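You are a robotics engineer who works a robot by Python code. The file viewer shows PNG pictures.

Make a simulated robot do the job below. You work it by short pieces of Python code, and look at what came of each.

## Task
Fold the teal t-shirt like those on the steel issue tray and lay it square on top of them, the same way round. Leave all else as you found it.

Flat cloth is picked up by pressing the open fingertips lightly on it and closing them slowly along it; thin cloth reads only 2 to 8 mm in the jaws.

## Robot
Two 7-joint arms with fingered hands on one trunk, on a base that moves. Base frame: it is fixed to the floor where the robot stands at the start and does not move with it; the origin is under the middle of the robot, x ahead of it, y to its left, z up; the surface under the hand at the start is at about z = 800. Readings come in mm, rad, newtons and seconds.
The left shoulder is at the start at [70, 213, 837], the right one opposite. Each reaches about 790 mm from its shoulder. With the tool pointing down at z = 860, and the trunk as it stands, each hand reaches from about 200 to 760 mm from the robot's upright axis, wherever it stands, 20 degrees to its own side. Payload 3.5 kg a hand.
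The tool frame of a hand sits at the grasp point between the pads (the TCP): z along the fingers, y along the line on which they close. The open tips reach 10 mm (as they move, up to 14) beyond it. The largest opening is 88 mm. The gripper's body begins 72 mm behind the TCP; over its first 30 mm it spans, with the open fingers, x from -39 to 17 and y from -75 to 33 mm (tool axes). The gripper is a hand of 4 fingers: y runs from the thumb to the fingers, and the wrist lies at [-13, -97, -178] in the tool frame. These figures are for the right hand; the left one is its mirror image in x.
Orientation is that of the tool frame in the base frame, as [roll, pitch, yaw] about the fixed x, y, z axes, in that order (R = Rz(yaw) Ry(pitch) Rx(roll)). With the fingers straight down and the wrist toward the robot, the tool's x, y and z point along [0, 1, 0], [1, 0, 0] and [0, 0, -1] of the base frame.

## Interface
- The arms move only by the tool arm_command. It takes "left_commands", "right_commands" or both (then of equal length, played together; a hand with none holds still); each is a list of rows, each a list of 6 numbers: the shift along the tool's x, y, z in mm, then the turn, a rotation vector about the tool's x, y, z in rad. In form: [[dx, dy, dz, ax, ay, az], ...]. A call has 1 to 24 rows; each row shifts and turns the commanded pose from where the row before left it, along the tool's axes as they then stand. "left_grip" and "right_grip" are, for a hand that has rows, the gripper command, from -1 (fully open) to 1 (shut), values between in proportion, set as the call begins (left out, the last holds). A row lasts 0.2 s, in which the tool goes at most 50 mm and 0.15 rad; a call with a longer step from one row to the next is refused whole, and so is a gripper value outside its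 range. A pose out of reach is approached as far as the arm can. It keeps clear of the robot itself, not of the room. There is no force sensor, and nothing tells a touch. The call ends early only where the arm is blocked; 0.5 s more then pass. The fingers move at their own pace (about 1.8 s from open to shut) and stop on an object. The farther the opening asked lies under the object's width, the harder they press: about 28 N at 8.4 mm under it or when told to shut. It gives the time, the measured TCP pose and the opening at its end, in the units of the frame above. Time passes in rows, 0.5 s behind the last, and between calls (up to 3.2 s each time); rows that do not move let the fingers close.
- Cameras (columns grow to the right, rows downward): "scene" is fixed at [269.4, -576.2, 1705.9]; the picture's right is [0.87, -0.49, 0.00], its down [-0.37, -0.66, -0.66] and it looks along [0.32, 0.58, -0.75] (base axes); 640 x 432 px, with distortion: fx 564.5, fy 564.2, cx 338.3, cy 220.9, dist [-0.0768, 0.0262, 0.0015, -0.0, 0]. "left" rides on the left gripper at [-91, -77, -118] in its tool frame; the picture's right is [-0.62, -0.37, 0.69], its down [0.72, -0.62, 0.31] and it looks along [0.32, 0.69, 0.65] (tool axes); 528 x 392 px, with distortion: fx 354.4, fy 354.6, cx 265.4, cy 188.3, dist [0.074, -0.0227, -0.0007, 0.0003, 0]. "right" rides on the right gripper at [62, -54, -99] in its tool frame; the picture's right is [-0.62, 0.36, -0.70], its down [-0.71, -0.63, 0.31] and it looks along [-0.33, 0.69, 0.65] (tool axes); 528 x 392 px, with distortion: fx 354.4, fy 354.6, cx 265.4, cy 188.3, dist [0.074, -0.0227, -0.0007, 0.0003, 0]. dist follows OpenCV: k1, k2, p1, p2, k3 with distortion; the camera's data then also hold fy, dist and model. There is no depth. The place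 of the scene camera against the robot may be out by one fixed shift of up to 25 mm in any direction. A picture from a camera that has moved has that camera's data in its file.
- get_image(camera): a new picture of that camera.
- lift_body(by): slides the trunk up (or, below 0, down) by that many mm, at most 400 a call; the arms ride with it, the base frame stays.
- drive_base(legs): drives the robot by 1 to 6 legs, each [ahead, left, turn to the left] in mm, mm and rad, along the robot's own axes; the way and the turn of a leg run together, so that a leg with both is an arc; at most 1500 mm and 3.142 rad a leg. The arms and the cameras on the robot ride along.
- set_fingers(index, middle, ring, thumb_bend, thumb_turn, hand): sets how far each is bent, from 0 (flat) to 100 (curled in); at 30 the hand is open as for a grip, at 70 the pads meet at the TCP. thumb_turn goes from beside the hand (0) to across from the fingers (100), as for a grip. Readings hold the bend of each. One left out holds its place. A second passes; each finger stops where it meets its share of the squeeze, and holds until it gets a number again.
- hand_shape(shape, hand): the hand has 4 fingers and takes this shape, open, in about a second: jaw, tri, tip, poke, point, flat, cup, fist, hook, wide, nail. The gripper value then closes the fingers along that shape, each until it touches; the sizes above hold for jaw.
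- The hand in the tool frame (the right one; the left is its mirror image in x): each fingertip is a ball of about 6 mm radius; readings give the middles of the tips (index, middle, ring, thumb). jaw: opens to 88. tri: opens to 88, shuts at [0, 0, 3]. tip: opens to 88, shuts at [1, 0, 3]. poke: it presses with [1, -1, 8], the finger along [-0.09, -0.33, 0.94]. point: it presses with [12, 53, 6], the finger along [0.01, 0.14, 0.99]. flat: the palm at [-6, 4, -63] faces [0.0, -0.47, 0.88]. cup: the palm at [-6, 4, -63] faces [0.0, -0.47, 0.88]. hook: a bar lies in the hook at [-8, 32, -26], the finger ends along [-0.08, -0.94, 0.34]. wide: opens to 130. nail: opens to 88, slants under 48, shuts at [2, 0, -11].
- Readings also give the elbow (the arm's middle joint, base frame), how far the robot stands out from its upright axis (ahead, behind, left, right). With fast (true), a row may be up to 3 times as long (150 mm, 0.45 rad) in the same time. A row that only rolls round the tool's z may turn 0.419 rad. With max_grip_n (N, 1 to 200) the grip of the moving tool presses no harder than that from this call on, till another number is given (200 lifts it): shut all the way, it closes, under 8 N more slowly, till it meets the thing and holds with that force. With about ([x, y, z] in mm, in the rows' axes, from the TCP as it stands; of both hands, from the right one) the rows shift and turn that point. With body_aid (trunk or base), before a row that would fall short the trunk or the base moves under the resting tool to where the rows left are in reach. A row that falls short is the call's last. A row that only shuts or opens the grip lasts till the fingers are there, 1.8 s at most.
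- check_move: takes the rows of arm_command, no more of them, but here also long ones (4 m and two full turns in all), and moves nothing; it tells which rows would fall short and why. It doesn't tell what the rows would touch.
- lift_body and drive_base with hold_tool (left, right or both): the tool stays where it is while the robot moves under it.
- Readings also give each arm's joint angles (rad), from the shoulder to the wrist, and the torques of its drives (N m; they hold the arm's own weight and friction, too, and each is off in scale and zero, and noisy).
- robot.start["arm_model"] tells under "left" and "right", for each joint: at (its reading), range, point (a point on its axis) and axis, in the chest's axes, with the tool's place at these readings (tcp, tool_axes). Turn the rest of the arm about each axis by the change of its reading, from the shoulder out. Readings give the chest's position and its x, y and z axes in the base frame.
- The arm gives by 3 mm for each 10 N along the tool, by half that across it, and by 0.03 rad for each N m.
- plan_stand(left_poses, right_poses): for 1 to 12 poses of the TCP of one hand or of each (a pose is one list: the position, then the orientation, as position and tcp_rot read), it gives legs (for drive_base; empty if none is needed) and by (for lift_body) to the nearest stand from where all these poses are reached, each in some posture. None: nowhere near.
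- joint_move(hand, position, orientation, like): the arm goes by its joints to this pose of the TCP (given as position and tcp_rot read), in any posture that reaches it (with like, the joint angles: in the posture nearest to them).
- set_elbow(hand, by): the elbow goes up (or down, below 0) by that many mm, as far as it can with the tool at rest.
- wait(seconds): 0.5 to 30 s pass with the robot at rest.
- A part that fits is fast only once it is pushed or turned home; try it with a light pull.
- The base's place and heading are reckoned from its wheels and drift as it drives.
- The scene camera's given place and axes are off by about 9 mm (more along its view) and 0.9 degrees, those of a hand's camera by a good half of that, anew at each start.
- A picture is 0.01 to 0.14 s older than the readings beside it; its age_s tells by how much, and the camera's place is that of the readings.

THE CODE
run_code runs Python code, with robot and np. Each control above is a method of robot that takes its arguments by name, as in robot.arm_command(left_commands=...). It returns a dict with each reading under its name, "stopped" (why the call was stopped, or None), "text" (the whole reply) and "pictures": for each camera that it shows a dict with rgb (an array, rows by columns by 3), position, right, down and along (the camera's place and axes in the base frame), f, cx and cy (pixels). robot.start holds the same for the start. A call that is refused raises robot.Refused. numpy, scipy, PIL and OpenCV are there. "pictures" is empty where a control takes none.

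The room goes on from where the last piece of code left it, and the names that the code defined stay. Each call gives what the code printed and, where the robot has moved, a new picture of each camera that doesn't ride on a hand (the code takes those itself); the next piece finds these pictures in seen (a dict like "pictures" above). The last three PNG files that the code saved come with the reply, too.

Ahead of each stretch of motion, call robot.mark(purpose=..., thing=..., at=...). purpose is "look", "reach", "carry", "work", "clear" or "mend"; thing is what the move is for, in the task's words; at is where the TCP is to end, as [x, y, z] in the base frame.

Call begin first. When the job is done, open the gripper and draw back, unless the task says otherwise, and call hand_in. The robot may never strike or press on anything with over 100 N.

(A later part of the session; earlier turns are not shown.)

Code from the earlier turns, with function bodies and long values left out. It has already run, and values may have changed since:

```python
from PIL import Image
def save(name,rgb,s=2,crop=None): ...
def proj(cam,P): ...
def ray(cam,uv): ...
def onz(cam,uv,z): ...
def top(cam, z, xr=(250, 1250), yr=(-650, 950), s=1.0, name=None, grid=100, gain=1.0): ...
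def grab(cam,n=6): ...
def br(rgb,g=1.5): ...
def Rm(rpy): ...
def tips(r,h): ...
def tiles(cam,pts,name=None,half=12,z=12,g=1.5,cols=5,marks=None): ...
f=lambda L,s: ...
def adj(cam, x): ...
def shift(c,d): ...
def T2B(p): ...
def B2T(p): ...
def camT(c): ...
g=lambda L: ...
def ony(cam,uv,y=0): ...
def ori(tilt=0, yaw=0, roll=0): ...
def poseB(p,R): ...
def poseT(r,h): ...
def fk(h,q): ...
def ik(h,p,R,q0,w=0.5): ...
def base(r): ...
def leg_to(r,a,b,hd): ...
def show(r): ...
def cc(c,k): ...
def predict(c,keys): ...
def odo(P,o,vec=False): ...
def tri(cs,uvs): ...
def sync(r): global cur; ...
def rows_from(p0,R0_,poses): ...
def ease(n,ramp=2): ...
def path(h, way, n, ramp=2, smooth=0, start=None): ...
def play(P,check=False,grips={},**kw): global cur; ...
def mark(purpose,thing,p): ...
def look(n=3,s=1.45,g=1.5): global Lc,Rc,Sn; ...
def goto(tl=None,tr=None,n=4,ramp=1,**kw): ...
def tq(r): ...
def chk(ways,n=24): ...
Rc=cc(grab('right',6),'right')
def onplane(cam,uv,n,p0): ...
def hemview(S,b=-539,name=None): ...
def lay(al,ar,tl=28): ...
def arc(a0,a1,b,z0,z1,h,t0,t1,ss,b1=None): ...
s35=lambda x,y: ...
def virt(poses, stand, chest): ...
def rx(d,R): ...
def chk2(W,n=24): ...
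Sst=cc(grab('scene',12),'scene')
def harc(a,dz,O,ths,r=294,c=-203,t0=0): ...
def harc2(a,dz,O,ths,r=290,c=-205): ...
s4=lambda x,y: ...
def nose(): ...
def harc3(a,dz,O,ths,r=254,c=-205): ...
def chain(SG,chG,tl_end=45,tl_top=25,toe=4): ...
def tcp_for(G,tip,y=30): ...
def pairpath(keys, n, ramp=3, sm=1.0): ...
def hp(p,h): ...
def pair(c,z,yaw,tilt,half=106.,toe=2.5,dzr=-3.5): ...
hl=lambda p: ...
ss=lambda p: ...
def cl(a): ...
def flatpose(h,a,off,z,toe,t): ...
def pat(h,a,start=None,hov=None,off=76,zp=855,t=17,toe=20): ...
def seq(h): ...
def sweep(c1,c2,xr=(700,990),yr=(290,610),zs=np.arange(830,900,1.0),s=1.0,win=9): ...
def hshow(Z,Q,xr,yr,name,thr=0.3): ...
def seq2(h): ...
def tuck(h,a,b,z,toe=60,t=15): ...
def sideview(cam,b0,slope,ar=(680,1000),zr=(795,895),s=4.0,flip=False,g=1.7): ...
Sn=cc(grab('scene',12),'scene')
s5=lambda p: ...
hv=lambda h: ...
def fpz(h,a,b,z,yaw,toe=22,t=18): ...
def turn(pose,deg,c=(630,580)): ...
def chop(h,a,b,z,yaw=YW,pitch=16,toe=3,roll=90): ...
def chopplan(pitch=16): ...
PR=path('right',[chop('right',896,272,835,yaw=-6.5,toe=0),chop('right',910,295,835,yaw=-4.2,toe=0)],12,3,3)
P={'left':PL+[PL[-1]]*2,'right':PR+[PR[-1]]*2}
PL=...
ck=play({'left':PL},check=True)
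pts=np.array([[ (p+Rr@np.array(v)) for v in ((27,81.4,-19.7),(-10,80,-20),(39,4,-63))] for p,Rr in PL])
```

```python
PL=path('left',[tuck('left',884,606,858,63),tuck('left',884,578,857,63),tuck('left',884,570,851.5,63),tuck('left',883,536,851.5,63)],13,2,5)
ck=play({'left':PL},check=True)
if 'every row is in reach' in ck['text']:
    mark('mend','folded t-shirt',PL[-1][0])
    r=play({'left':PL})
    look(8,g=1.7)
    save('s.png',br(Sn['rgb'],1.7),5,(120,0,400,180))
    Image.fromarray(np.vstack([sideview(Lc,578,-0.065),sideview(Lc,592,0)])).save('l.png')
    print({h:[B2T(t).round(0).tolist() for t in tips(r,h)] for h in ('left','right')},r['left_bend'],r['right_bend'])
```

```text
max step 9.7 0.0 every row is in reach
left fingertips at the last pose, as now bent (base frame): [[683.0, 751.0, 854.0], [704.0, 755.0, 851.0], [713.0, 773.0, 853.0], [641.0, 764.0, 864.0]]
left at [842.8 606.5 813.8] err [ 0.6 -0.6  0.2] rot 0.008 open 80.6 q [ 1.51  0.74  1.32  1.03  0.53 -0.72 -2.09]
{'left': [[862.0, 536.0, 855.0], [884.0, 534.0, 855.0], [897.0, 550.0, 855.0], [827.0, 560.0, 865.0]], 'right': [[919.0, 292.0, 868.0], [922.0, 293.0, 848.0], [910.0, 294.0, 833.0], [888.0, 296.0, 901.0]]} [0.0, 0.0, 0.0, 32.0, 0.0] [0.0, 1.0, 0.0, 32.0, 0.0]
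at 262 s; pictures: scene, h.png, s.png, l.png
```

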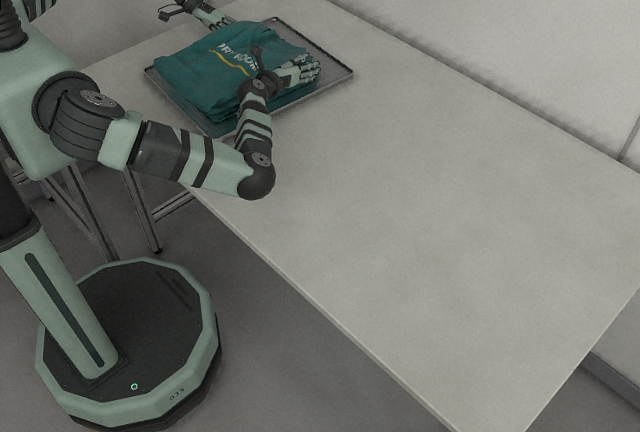

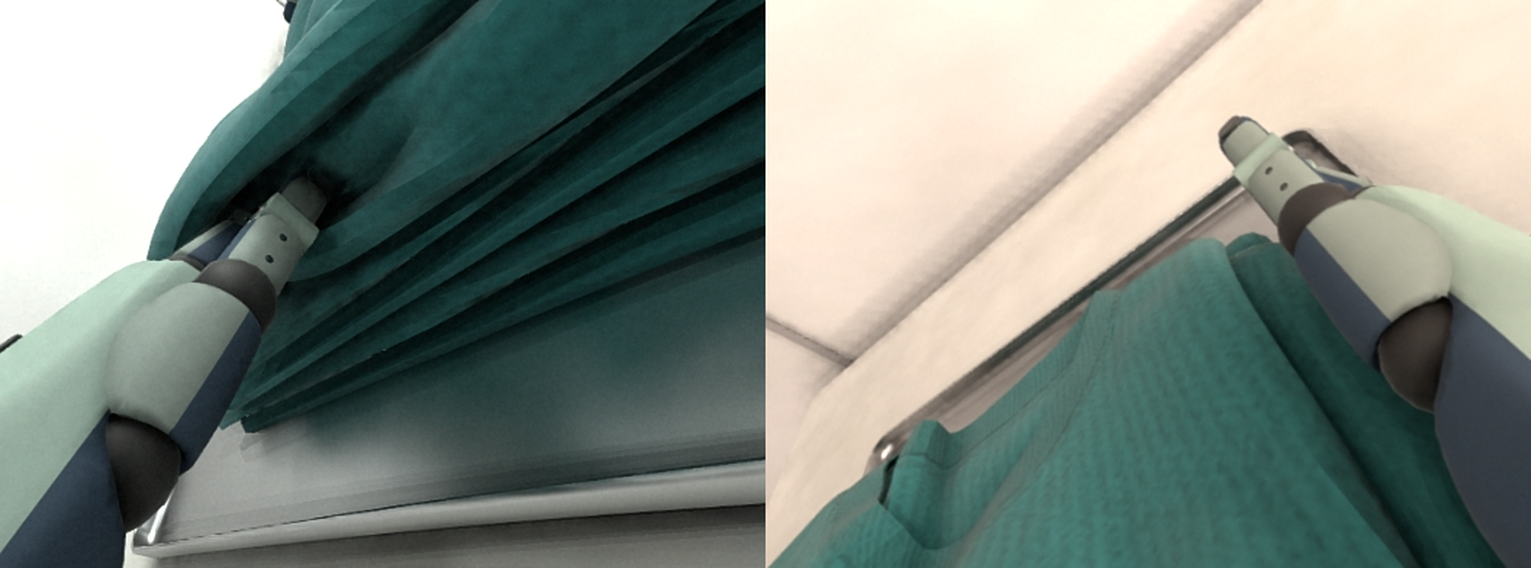

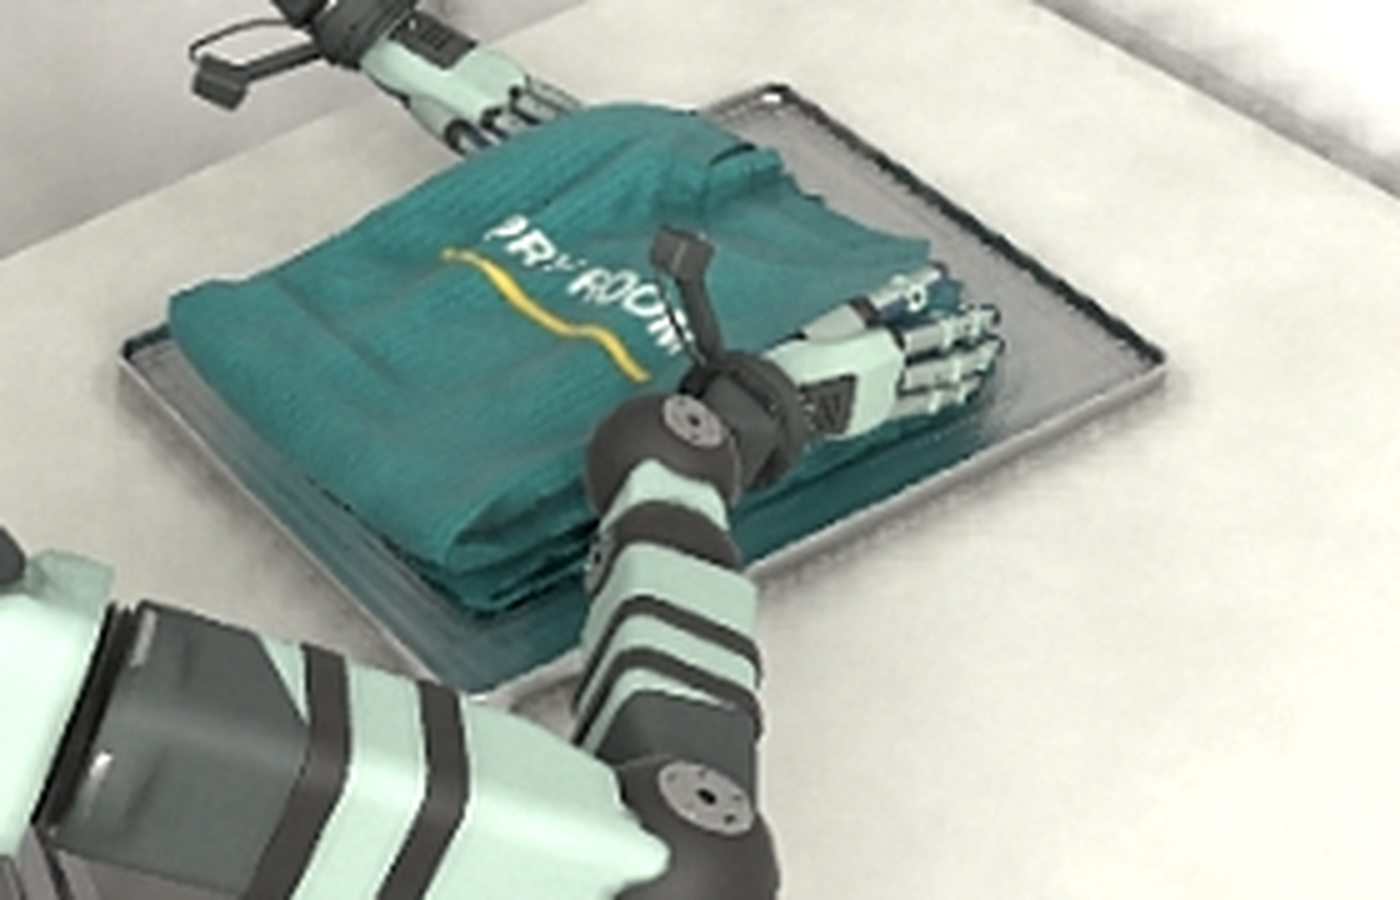

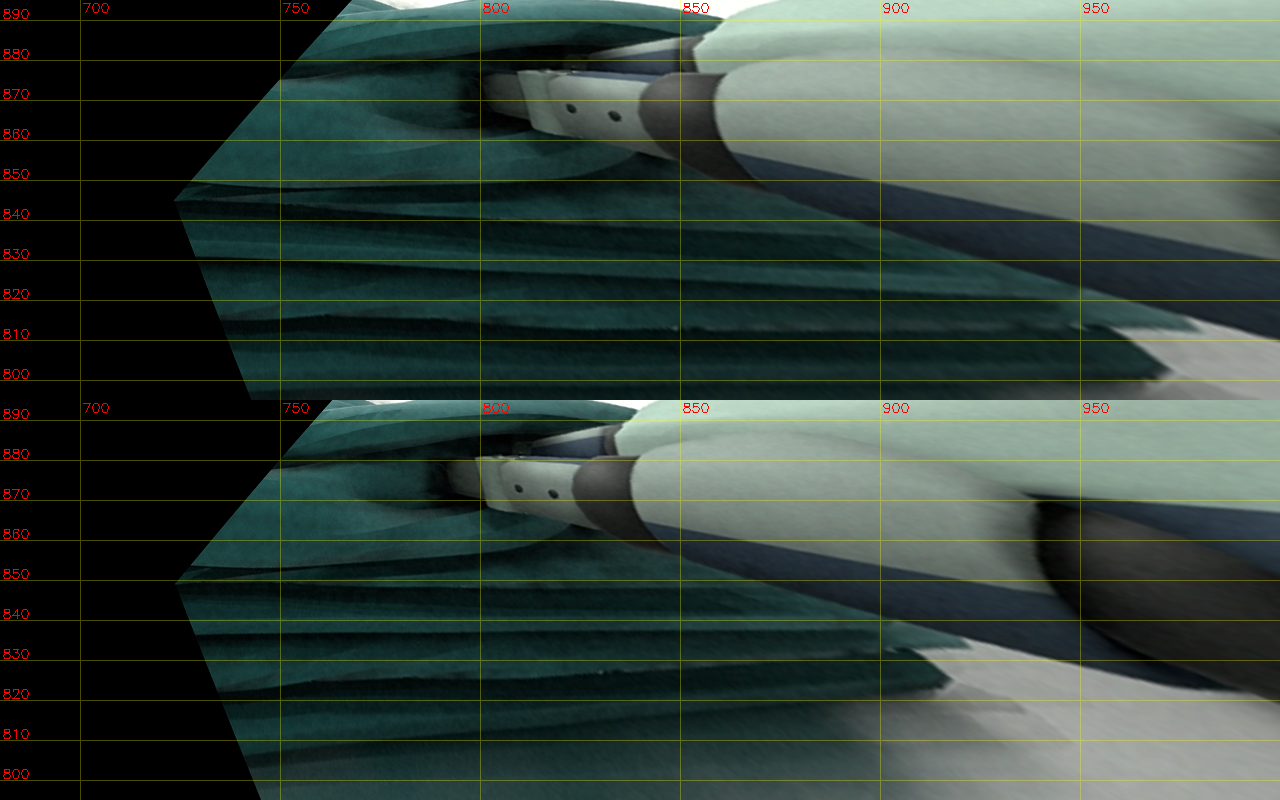

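```python
PR=path('right',[chop('right',908,276,842,yaw=-4.2,toe=0),chop('right',900,278,900,toe=12,roll=62),tuck('right',884,335,918,42),tuck('right',882,358,900,48),tuck('right',882,358,866,48)],22,3,14)
ck=play({'right':PR},check=True)
pts=np.array([[ (p+Rr@np.array(v)) for v in ((-27,81.4,-19.7),(10,80,-20),(-39,4,-63),(62,-54,-99))] for p,Rr in PR]); print(pts[:, :, 1:].round(0).reshape(len(PR),-1))
if 'every row is in reach' in ck['text']:
    mark('mend','folded t-shirt',PR[-1][0])
    r=play({'right':PR})
    PR=path('right',[tuck('right',881,336,866,48)],5,2)
    PR+=path('right',[tuck('right',881,337,915,48),tuck('right',880,390,935,52,12)],6,2,14,start=PR[-1])
    r=play({'right':PR})
    look(8,g=1.6)
    save('s.png',br(Sn['rgb'],1.7),5,(120,0,400,180))
```

```text
max step 23.2 0.114 every row is in reach
right fingertips at the last pose, as now bent (base frame): [[731.0, 587.0, 867.0], [752.0, 584.0, 864.0], [764.0, 569.0, 865.0], [691.0, 566.0, 875.0]]
[[ 289.  834.  289.  870.  294.  847.  292.  963.]
 [ 277.  840.  278.  876.  281.  853.  281.  969.]
 [ 275.  850.  278.  886.  275.  862.  281.  978.]
 [ 274.  861.  282.  897.  269.  874.  283.  988.]
 [ 275.  873.  286.  907.  265.  885.  286.  998.]
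 [ 276.  884.  290.  917.  261.  897.  290. 1008.]
 [ 277.  895.  295.  927.  258.  909.  294. 1017.]
 [ 278.  900.  299.  931.  255.  914.  296. 1016.]
 [ 279.  904.  303.  933.  251.  917.  298. 1013.]
 [ 281.  908.  307.  934.  249.  920.  299. 1009.]
 [ 283.  911.  311.  935.  247.  922.  300. 1005.]
 [ 286.  914.  315.  936.  245.  925.  300. 1000.]
 [ 290.  917.  320.  935.  245.  928.  300.  995.]
 [ 294.  918.  325.  934.  245.  931.  300.  989.]
 [ 298.  919.  329.  932.  246.  933.  299.  983.]
 [ 303.  920.  334.  929.  247.  935.  298.  977.]
 [ 308.  920.  338.  925.  249.  937.  296.  970.]
 [ 313.  918.  342.  921.  252.  938.  294.  964.]
 [ 324.  911.  352.  911.  260.  933.  294.  952.]
 [ 339.  890.  365.  890.  271.  912.  297.  932.]
 [ 340.  871.  365.  871.  271.  893.  298.  913.]
 [ 340.  865.  365.  865.  271.  887.  298.  907.]]
right at [817.1 307.9 825.2] err [-0.2  0.3  0.1] rot 0.006 open 0.0 q [ 1.4   0.74  1.54  1.63  0.51  0.18 -1.61]
right at [817.6 333.1 898. ] err [-0.2 -0.8 -0.4] rot 0.009 open 0.0 q [ 1.56  0.65  1.6   1.6   0.74  0.09 -1.5 ]
at 270 s; pictures: scene, h.png, s.png
```

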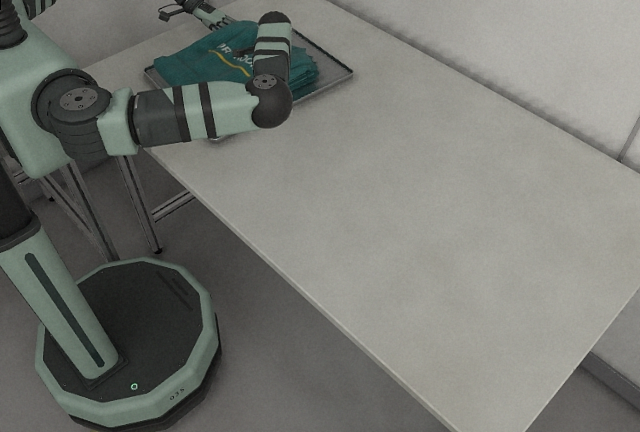

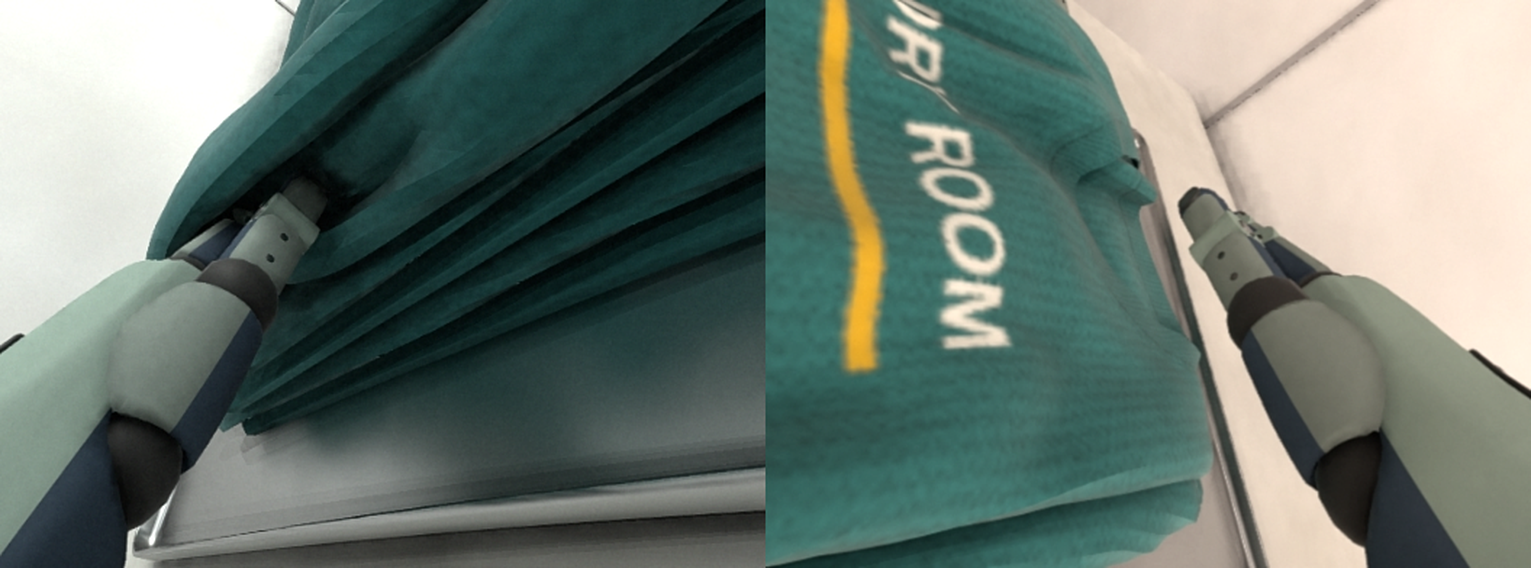

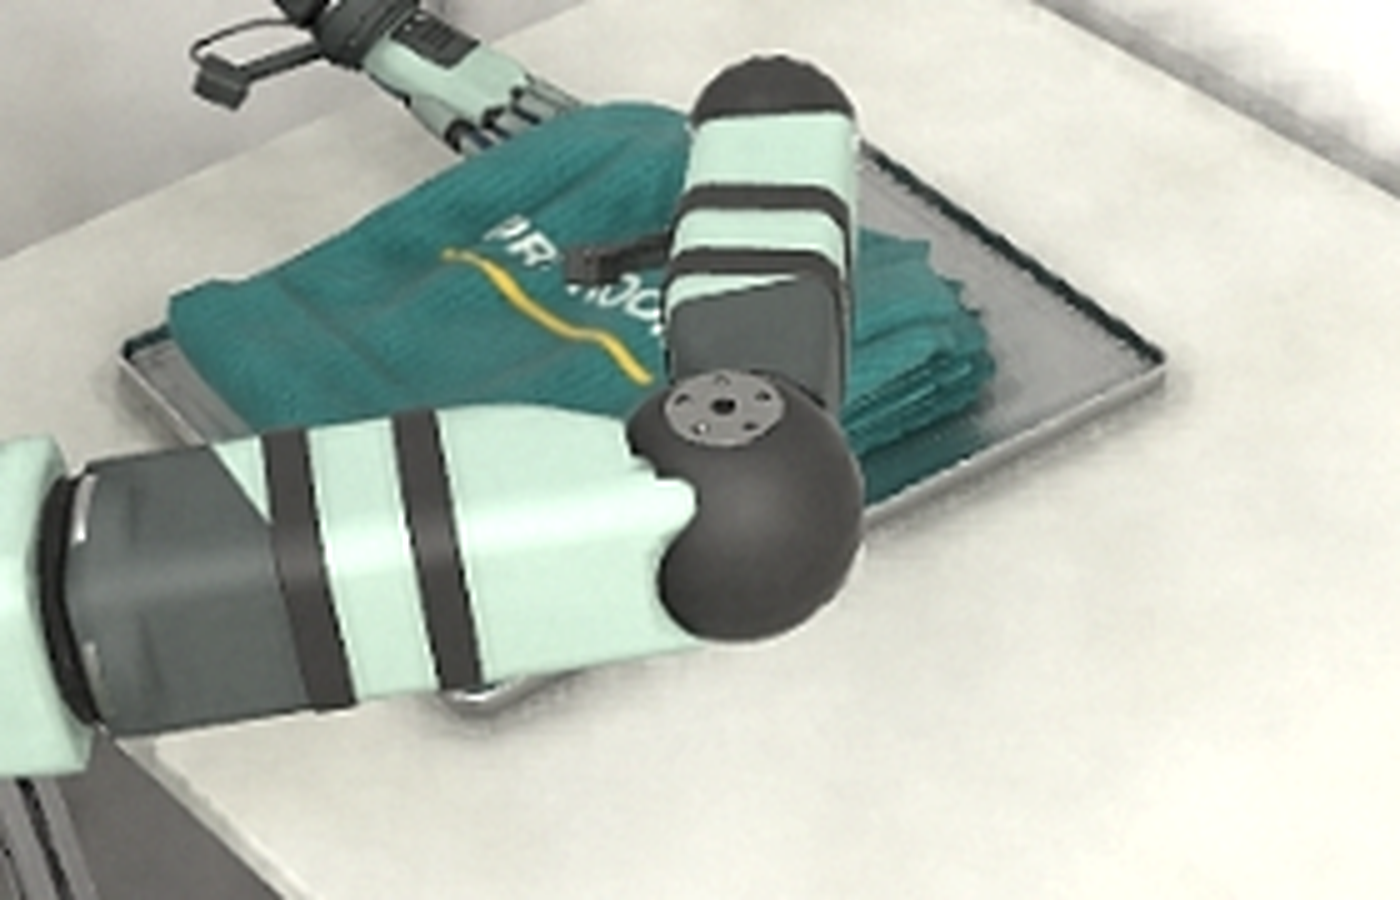

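```python
P1=path('right',[tuck('right',884,508,925,58,12),tuck('right',884,513,858,58,14)],10,2,20)
P2=path('right',[tuck('right',884,495,858,58,17),tuck('right',886,440,861,57,17),tuck('right',888,345,865,55,16),tuck('right',886,322,885,53,15),tuck('right',880,325,930,48,12)],14,2,10,start=P1[-1])
ck=play({'right':P1+P2},check=True)
if 'every row is in reach' in ck['text']:
    mark('mend','folded t-shirt',P2[-1][0])
    r=play({'right':P1+P2})
    look(8,g=1.6)
    save('s.png',br(Sn['rgb'],1.7),5,(120,0,400,180))
```

```text
max step 22.9 0.041 every row is in reach
right fingertips at the last pose, as now bent (base frame): [[739.0, 555.0, 932.0], [759.0, 553.0, 927.0], [771.0, 537.0, 929.0], [699.0, 535.0, 941.0]]
right at [814.3 273.  893.5] err [ 0.3 -0.3  0.1] rot 0.004 open 80.6 q [ 1.57  0.81  1.57  1.67  0.71  0.07 -1.51]
at 276 s; pictures: scene, h.png, s.png
```

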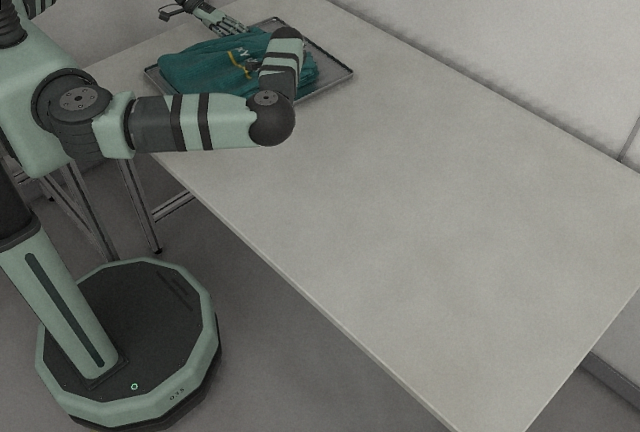

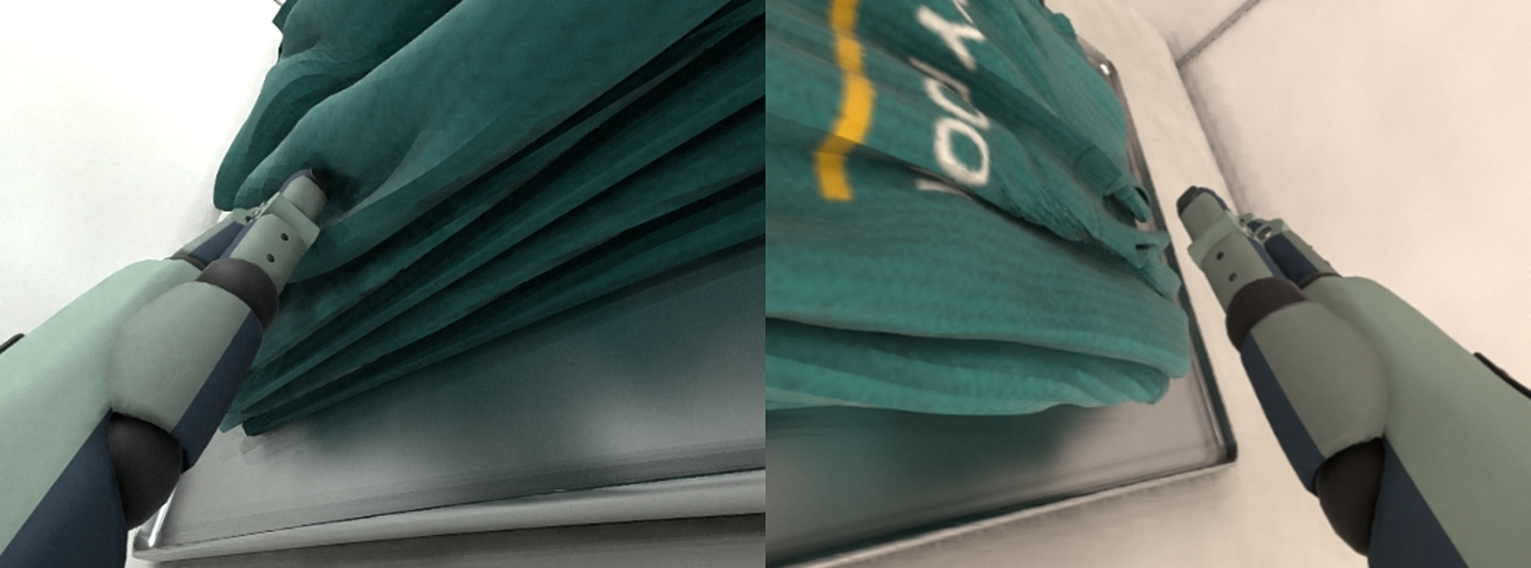

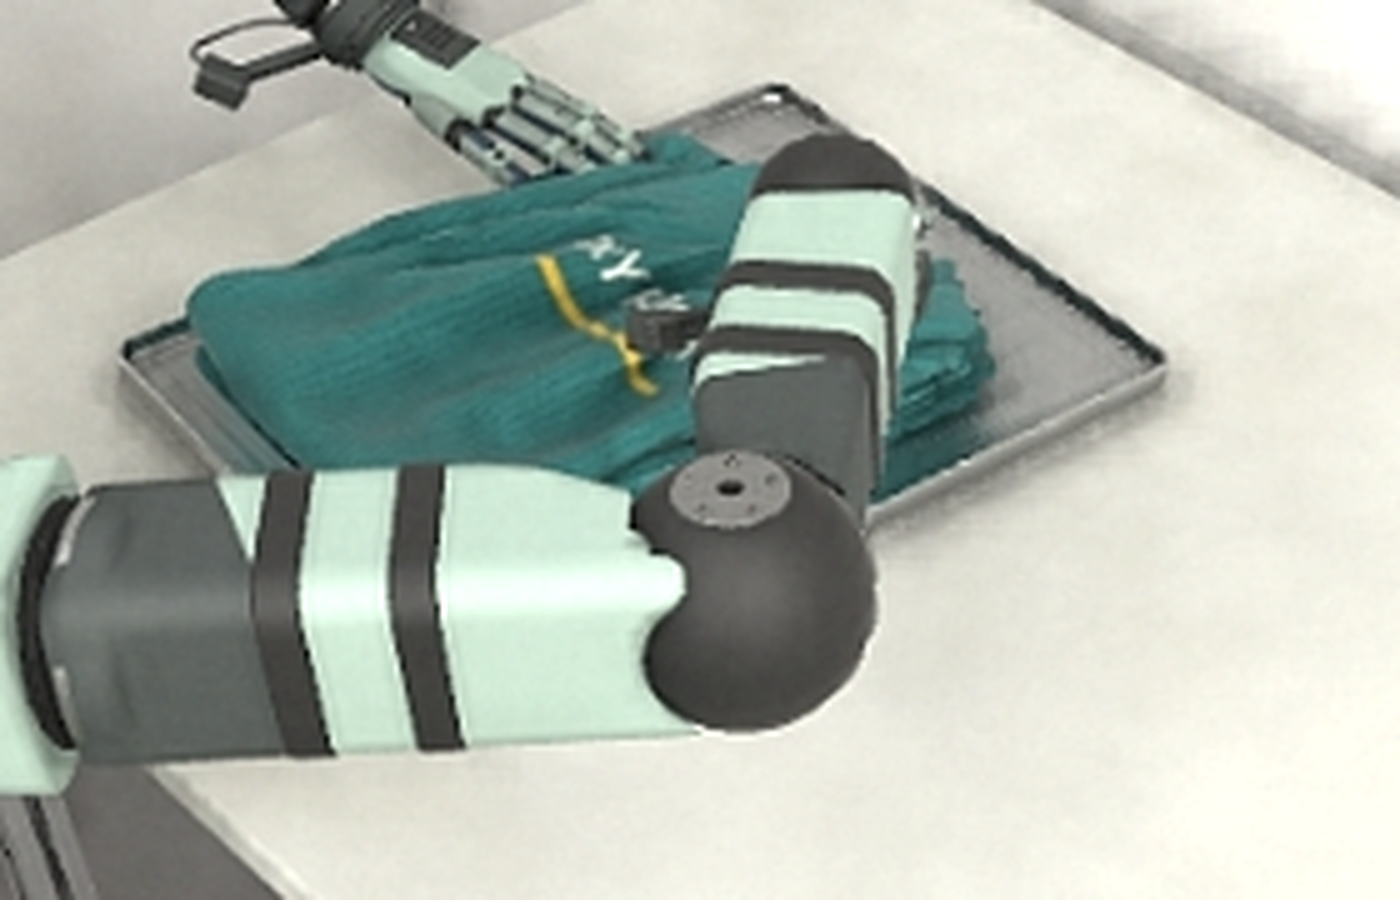

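```python
vl=(np.array([745.,590,1045]),ori(-14,-10)); vr=(np.array([735.,305,1042]),ori(-14,2))
PL=path('left',[tuck('left',883,541,872,63),tuck('left',878,560,940,55,10),vl],15,3,16)
PR=path('right',[vr],15,3)
P={'left':PL,'right':PR}
ck=play(P,check=True)
if 'every row is in reach' in ck['text']:
    mark('look','folded t-shirt',vl[0])
    r=play(P); show(r)
    look(10,g=1.5)
    A=top(Lc,865,(600,1020),(250,630),2.1,gain=1.7,grid=50); Bv=top(Rc,865,(600,1020),(250,630),2.1,gain=1.6,grid=50)
    Image.fromarray(np.hstack([A,Bv])).save('t.png')
    save('s.png',br(Sn['rgb'],1.7),6,(130,0,370,160))
```

```text
max step 34.1 0.104 every row is in reach
left fingertips at the last pose, as now bent (base frame): [[640.0, 768.0, 1045.0], [645.0, 788.0, 1039.0], [637.0, 805.0, 1044.0], [615.0, 742.0, 1071.0]]
right fingertips at the last pose, as now bent (base frame): [[701.0, 528.0, 1043.0], [713.0, 513.0, 1035.0], [714.0, 493.0, 1041.0], [667.0, 543.0, 1068.0]]
left at [ 744.4  589.3 1044.1] err [-0.6 -0.7 -0.9] rot 0.004 open 0.0 q [ 2.34  0.63  1.17  1.61  1.32 -0.33 -0.78]
right at [ 735.7  305.5 1042.2] err [0.7 0.5 0.2] rot 0.005 open 80.6 q [ 2.3   0.32  1.26  1.57  1.36 -0.31 -0.37]
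t 279.1 stopped None base [227.719 388.994   0.005] chest z 1096.5
left [ 744.4  589.3 1044.1] z [-0.235  0.04  -0.971] y [ 0.956 -0.17  -0.238] open 0.0 q [ 2.34  0.63  1.17  1.61  1.32 -0.33 -0.78] elb [ 486.  753. 1265.]
right [ 735.7  305.5 1042.2] z [-0.245 -0.008 -0.97 ] y [ 0.969  0.03  -0.245] open 80.6 q [ 2.3   0.32  1.26  1.57  1.36 -0.31 -0.37] elb [ 521.  106. 1281.]
at 279 s; pictures: scene, h.png, t.png, s.png
```

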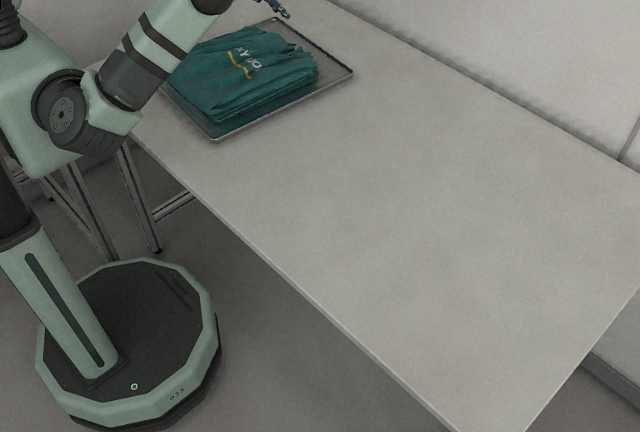

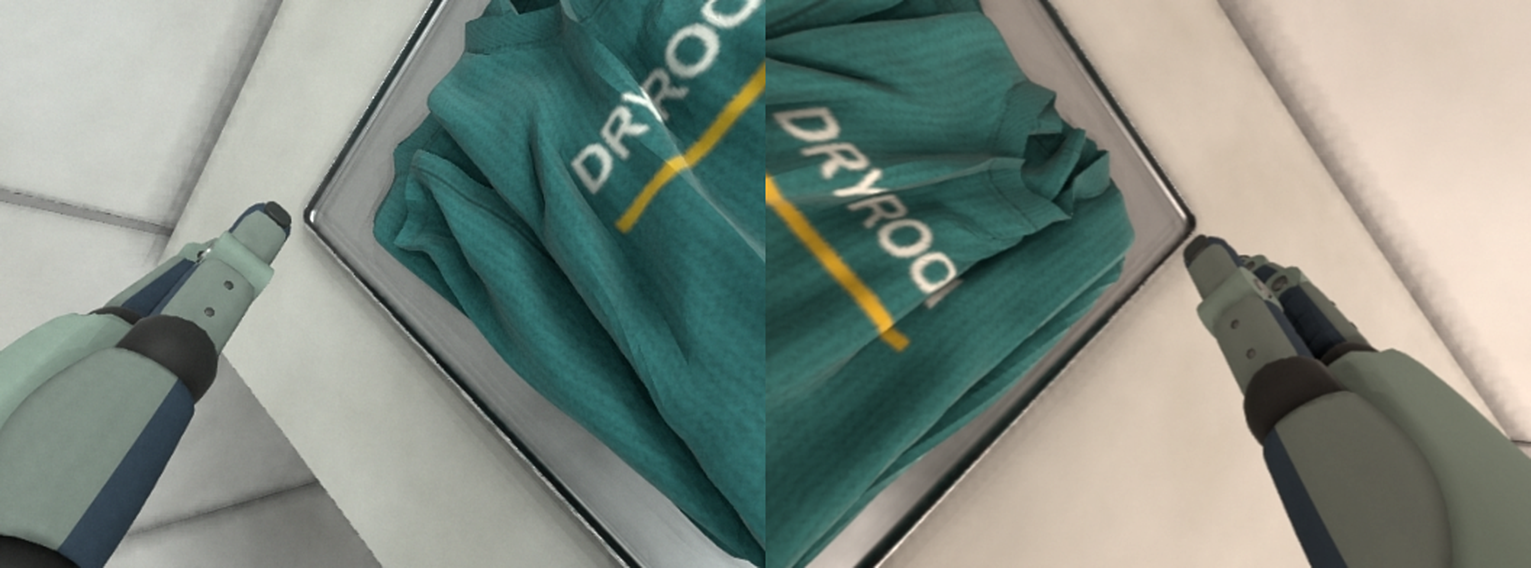

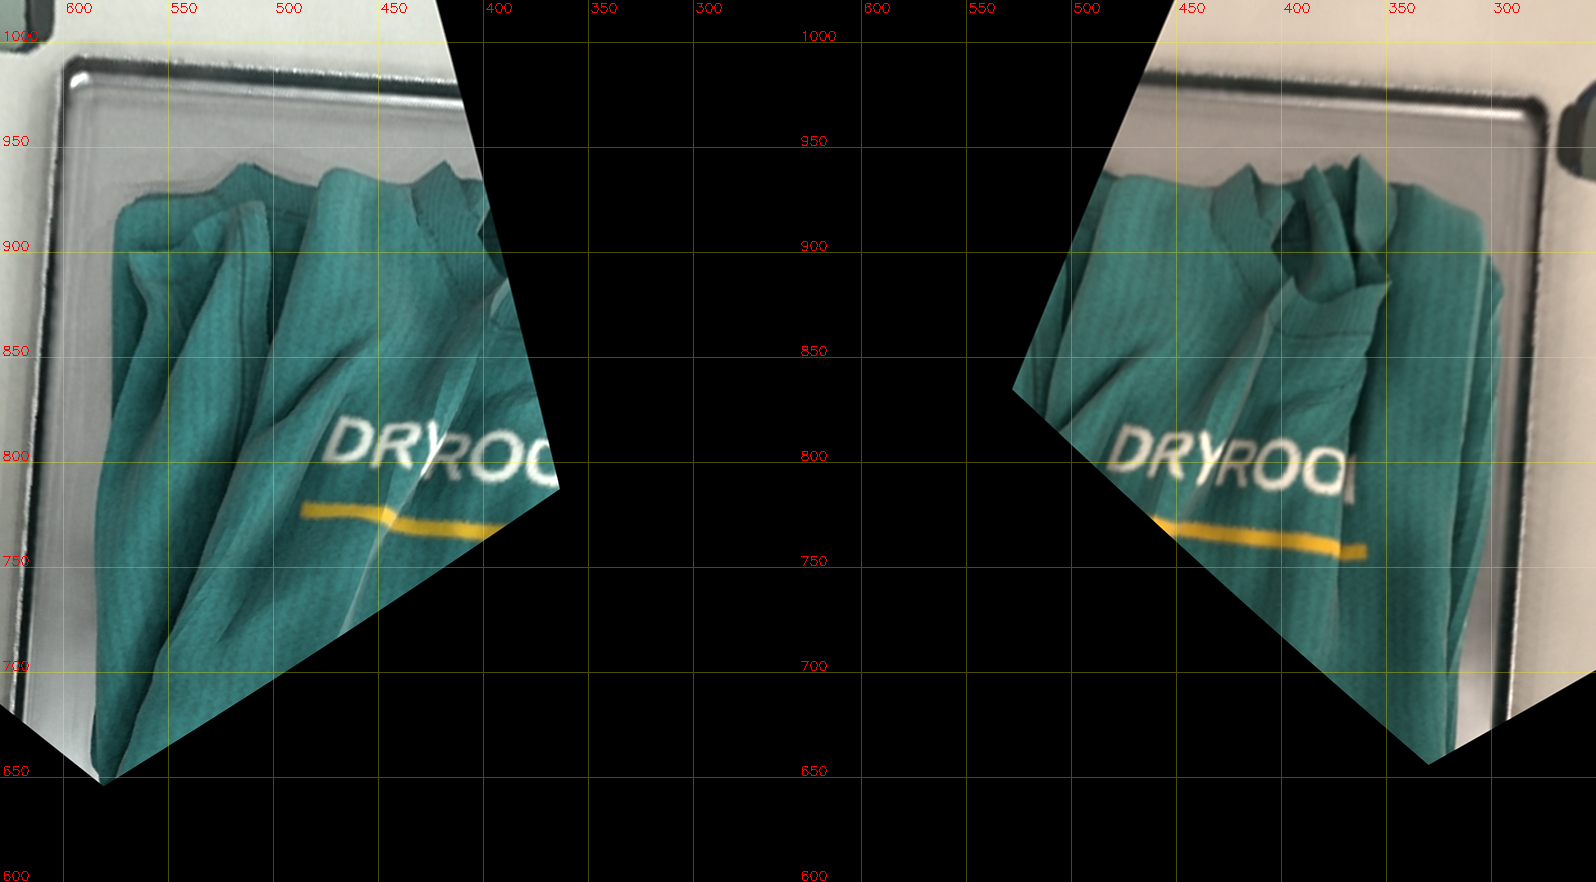

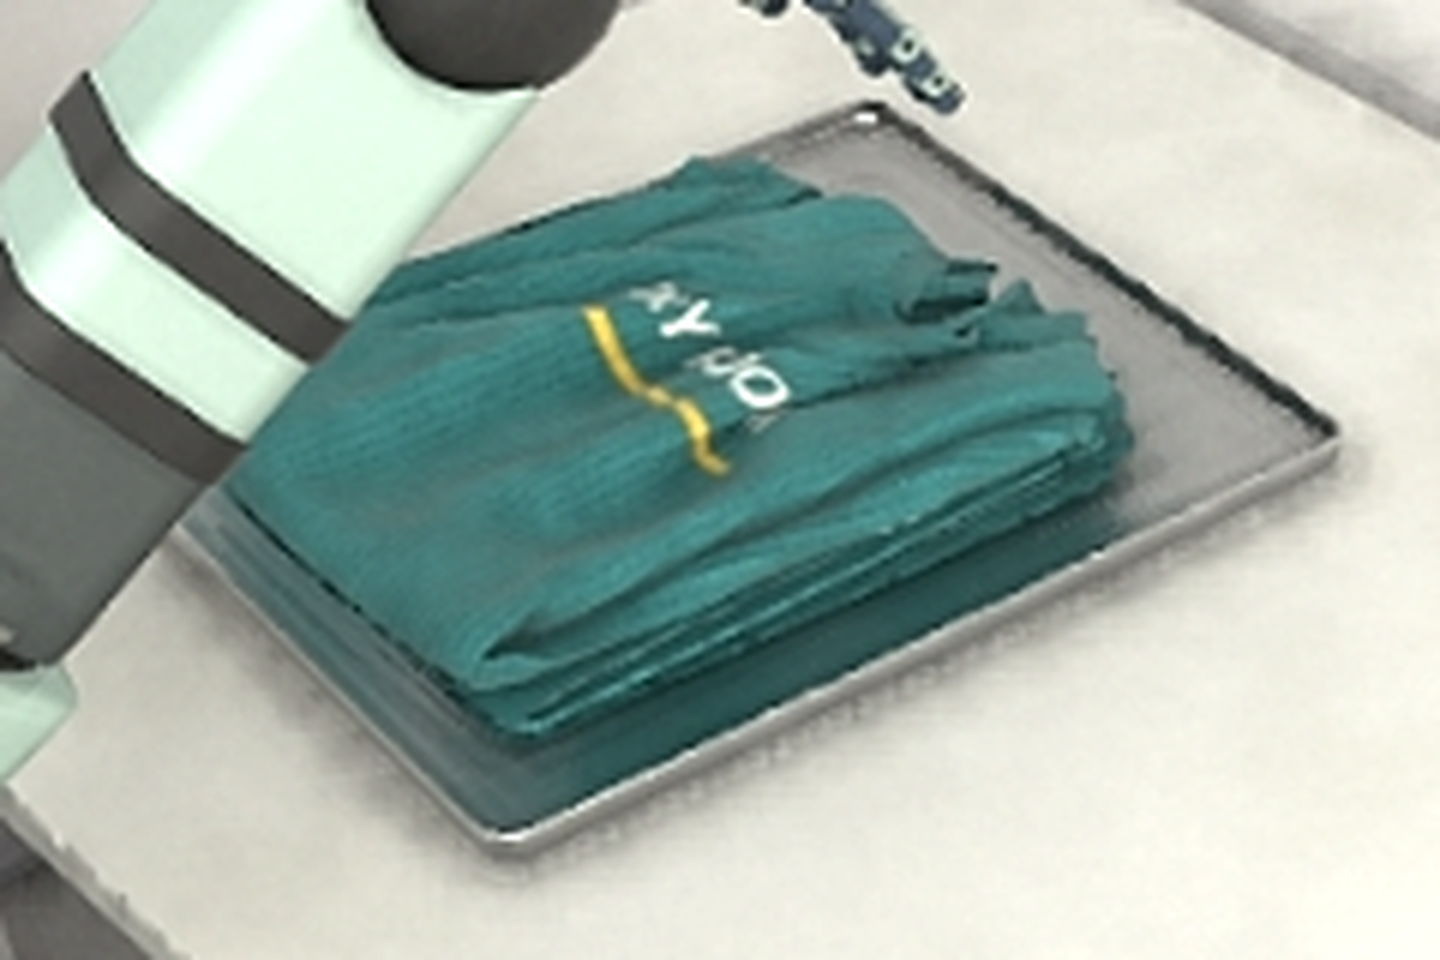

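```python
look(16,g=1.5)
Image.fromarray(br(Lc['rgb'],1.9)).crop((230,0,528,260)).resize((1341,1170),Image.LANCZOS).save('l.png')
Image.fromarray(br(Rc['rgb'],1.8)).crop((0,0,298,260)).resize((1341,1170),Image.LANCZOS).save('r.png')
save('s.png',br(Sn['rgb'],1.7),12,(220,20,330,100))
print(Lc['position'].round(0),Rc['position'].round(0))
```

```text
[ 692.  507. 1160.] [ 709.  390. 1168.]
at 279 s; pictures: l.png, r.png, s.png
```

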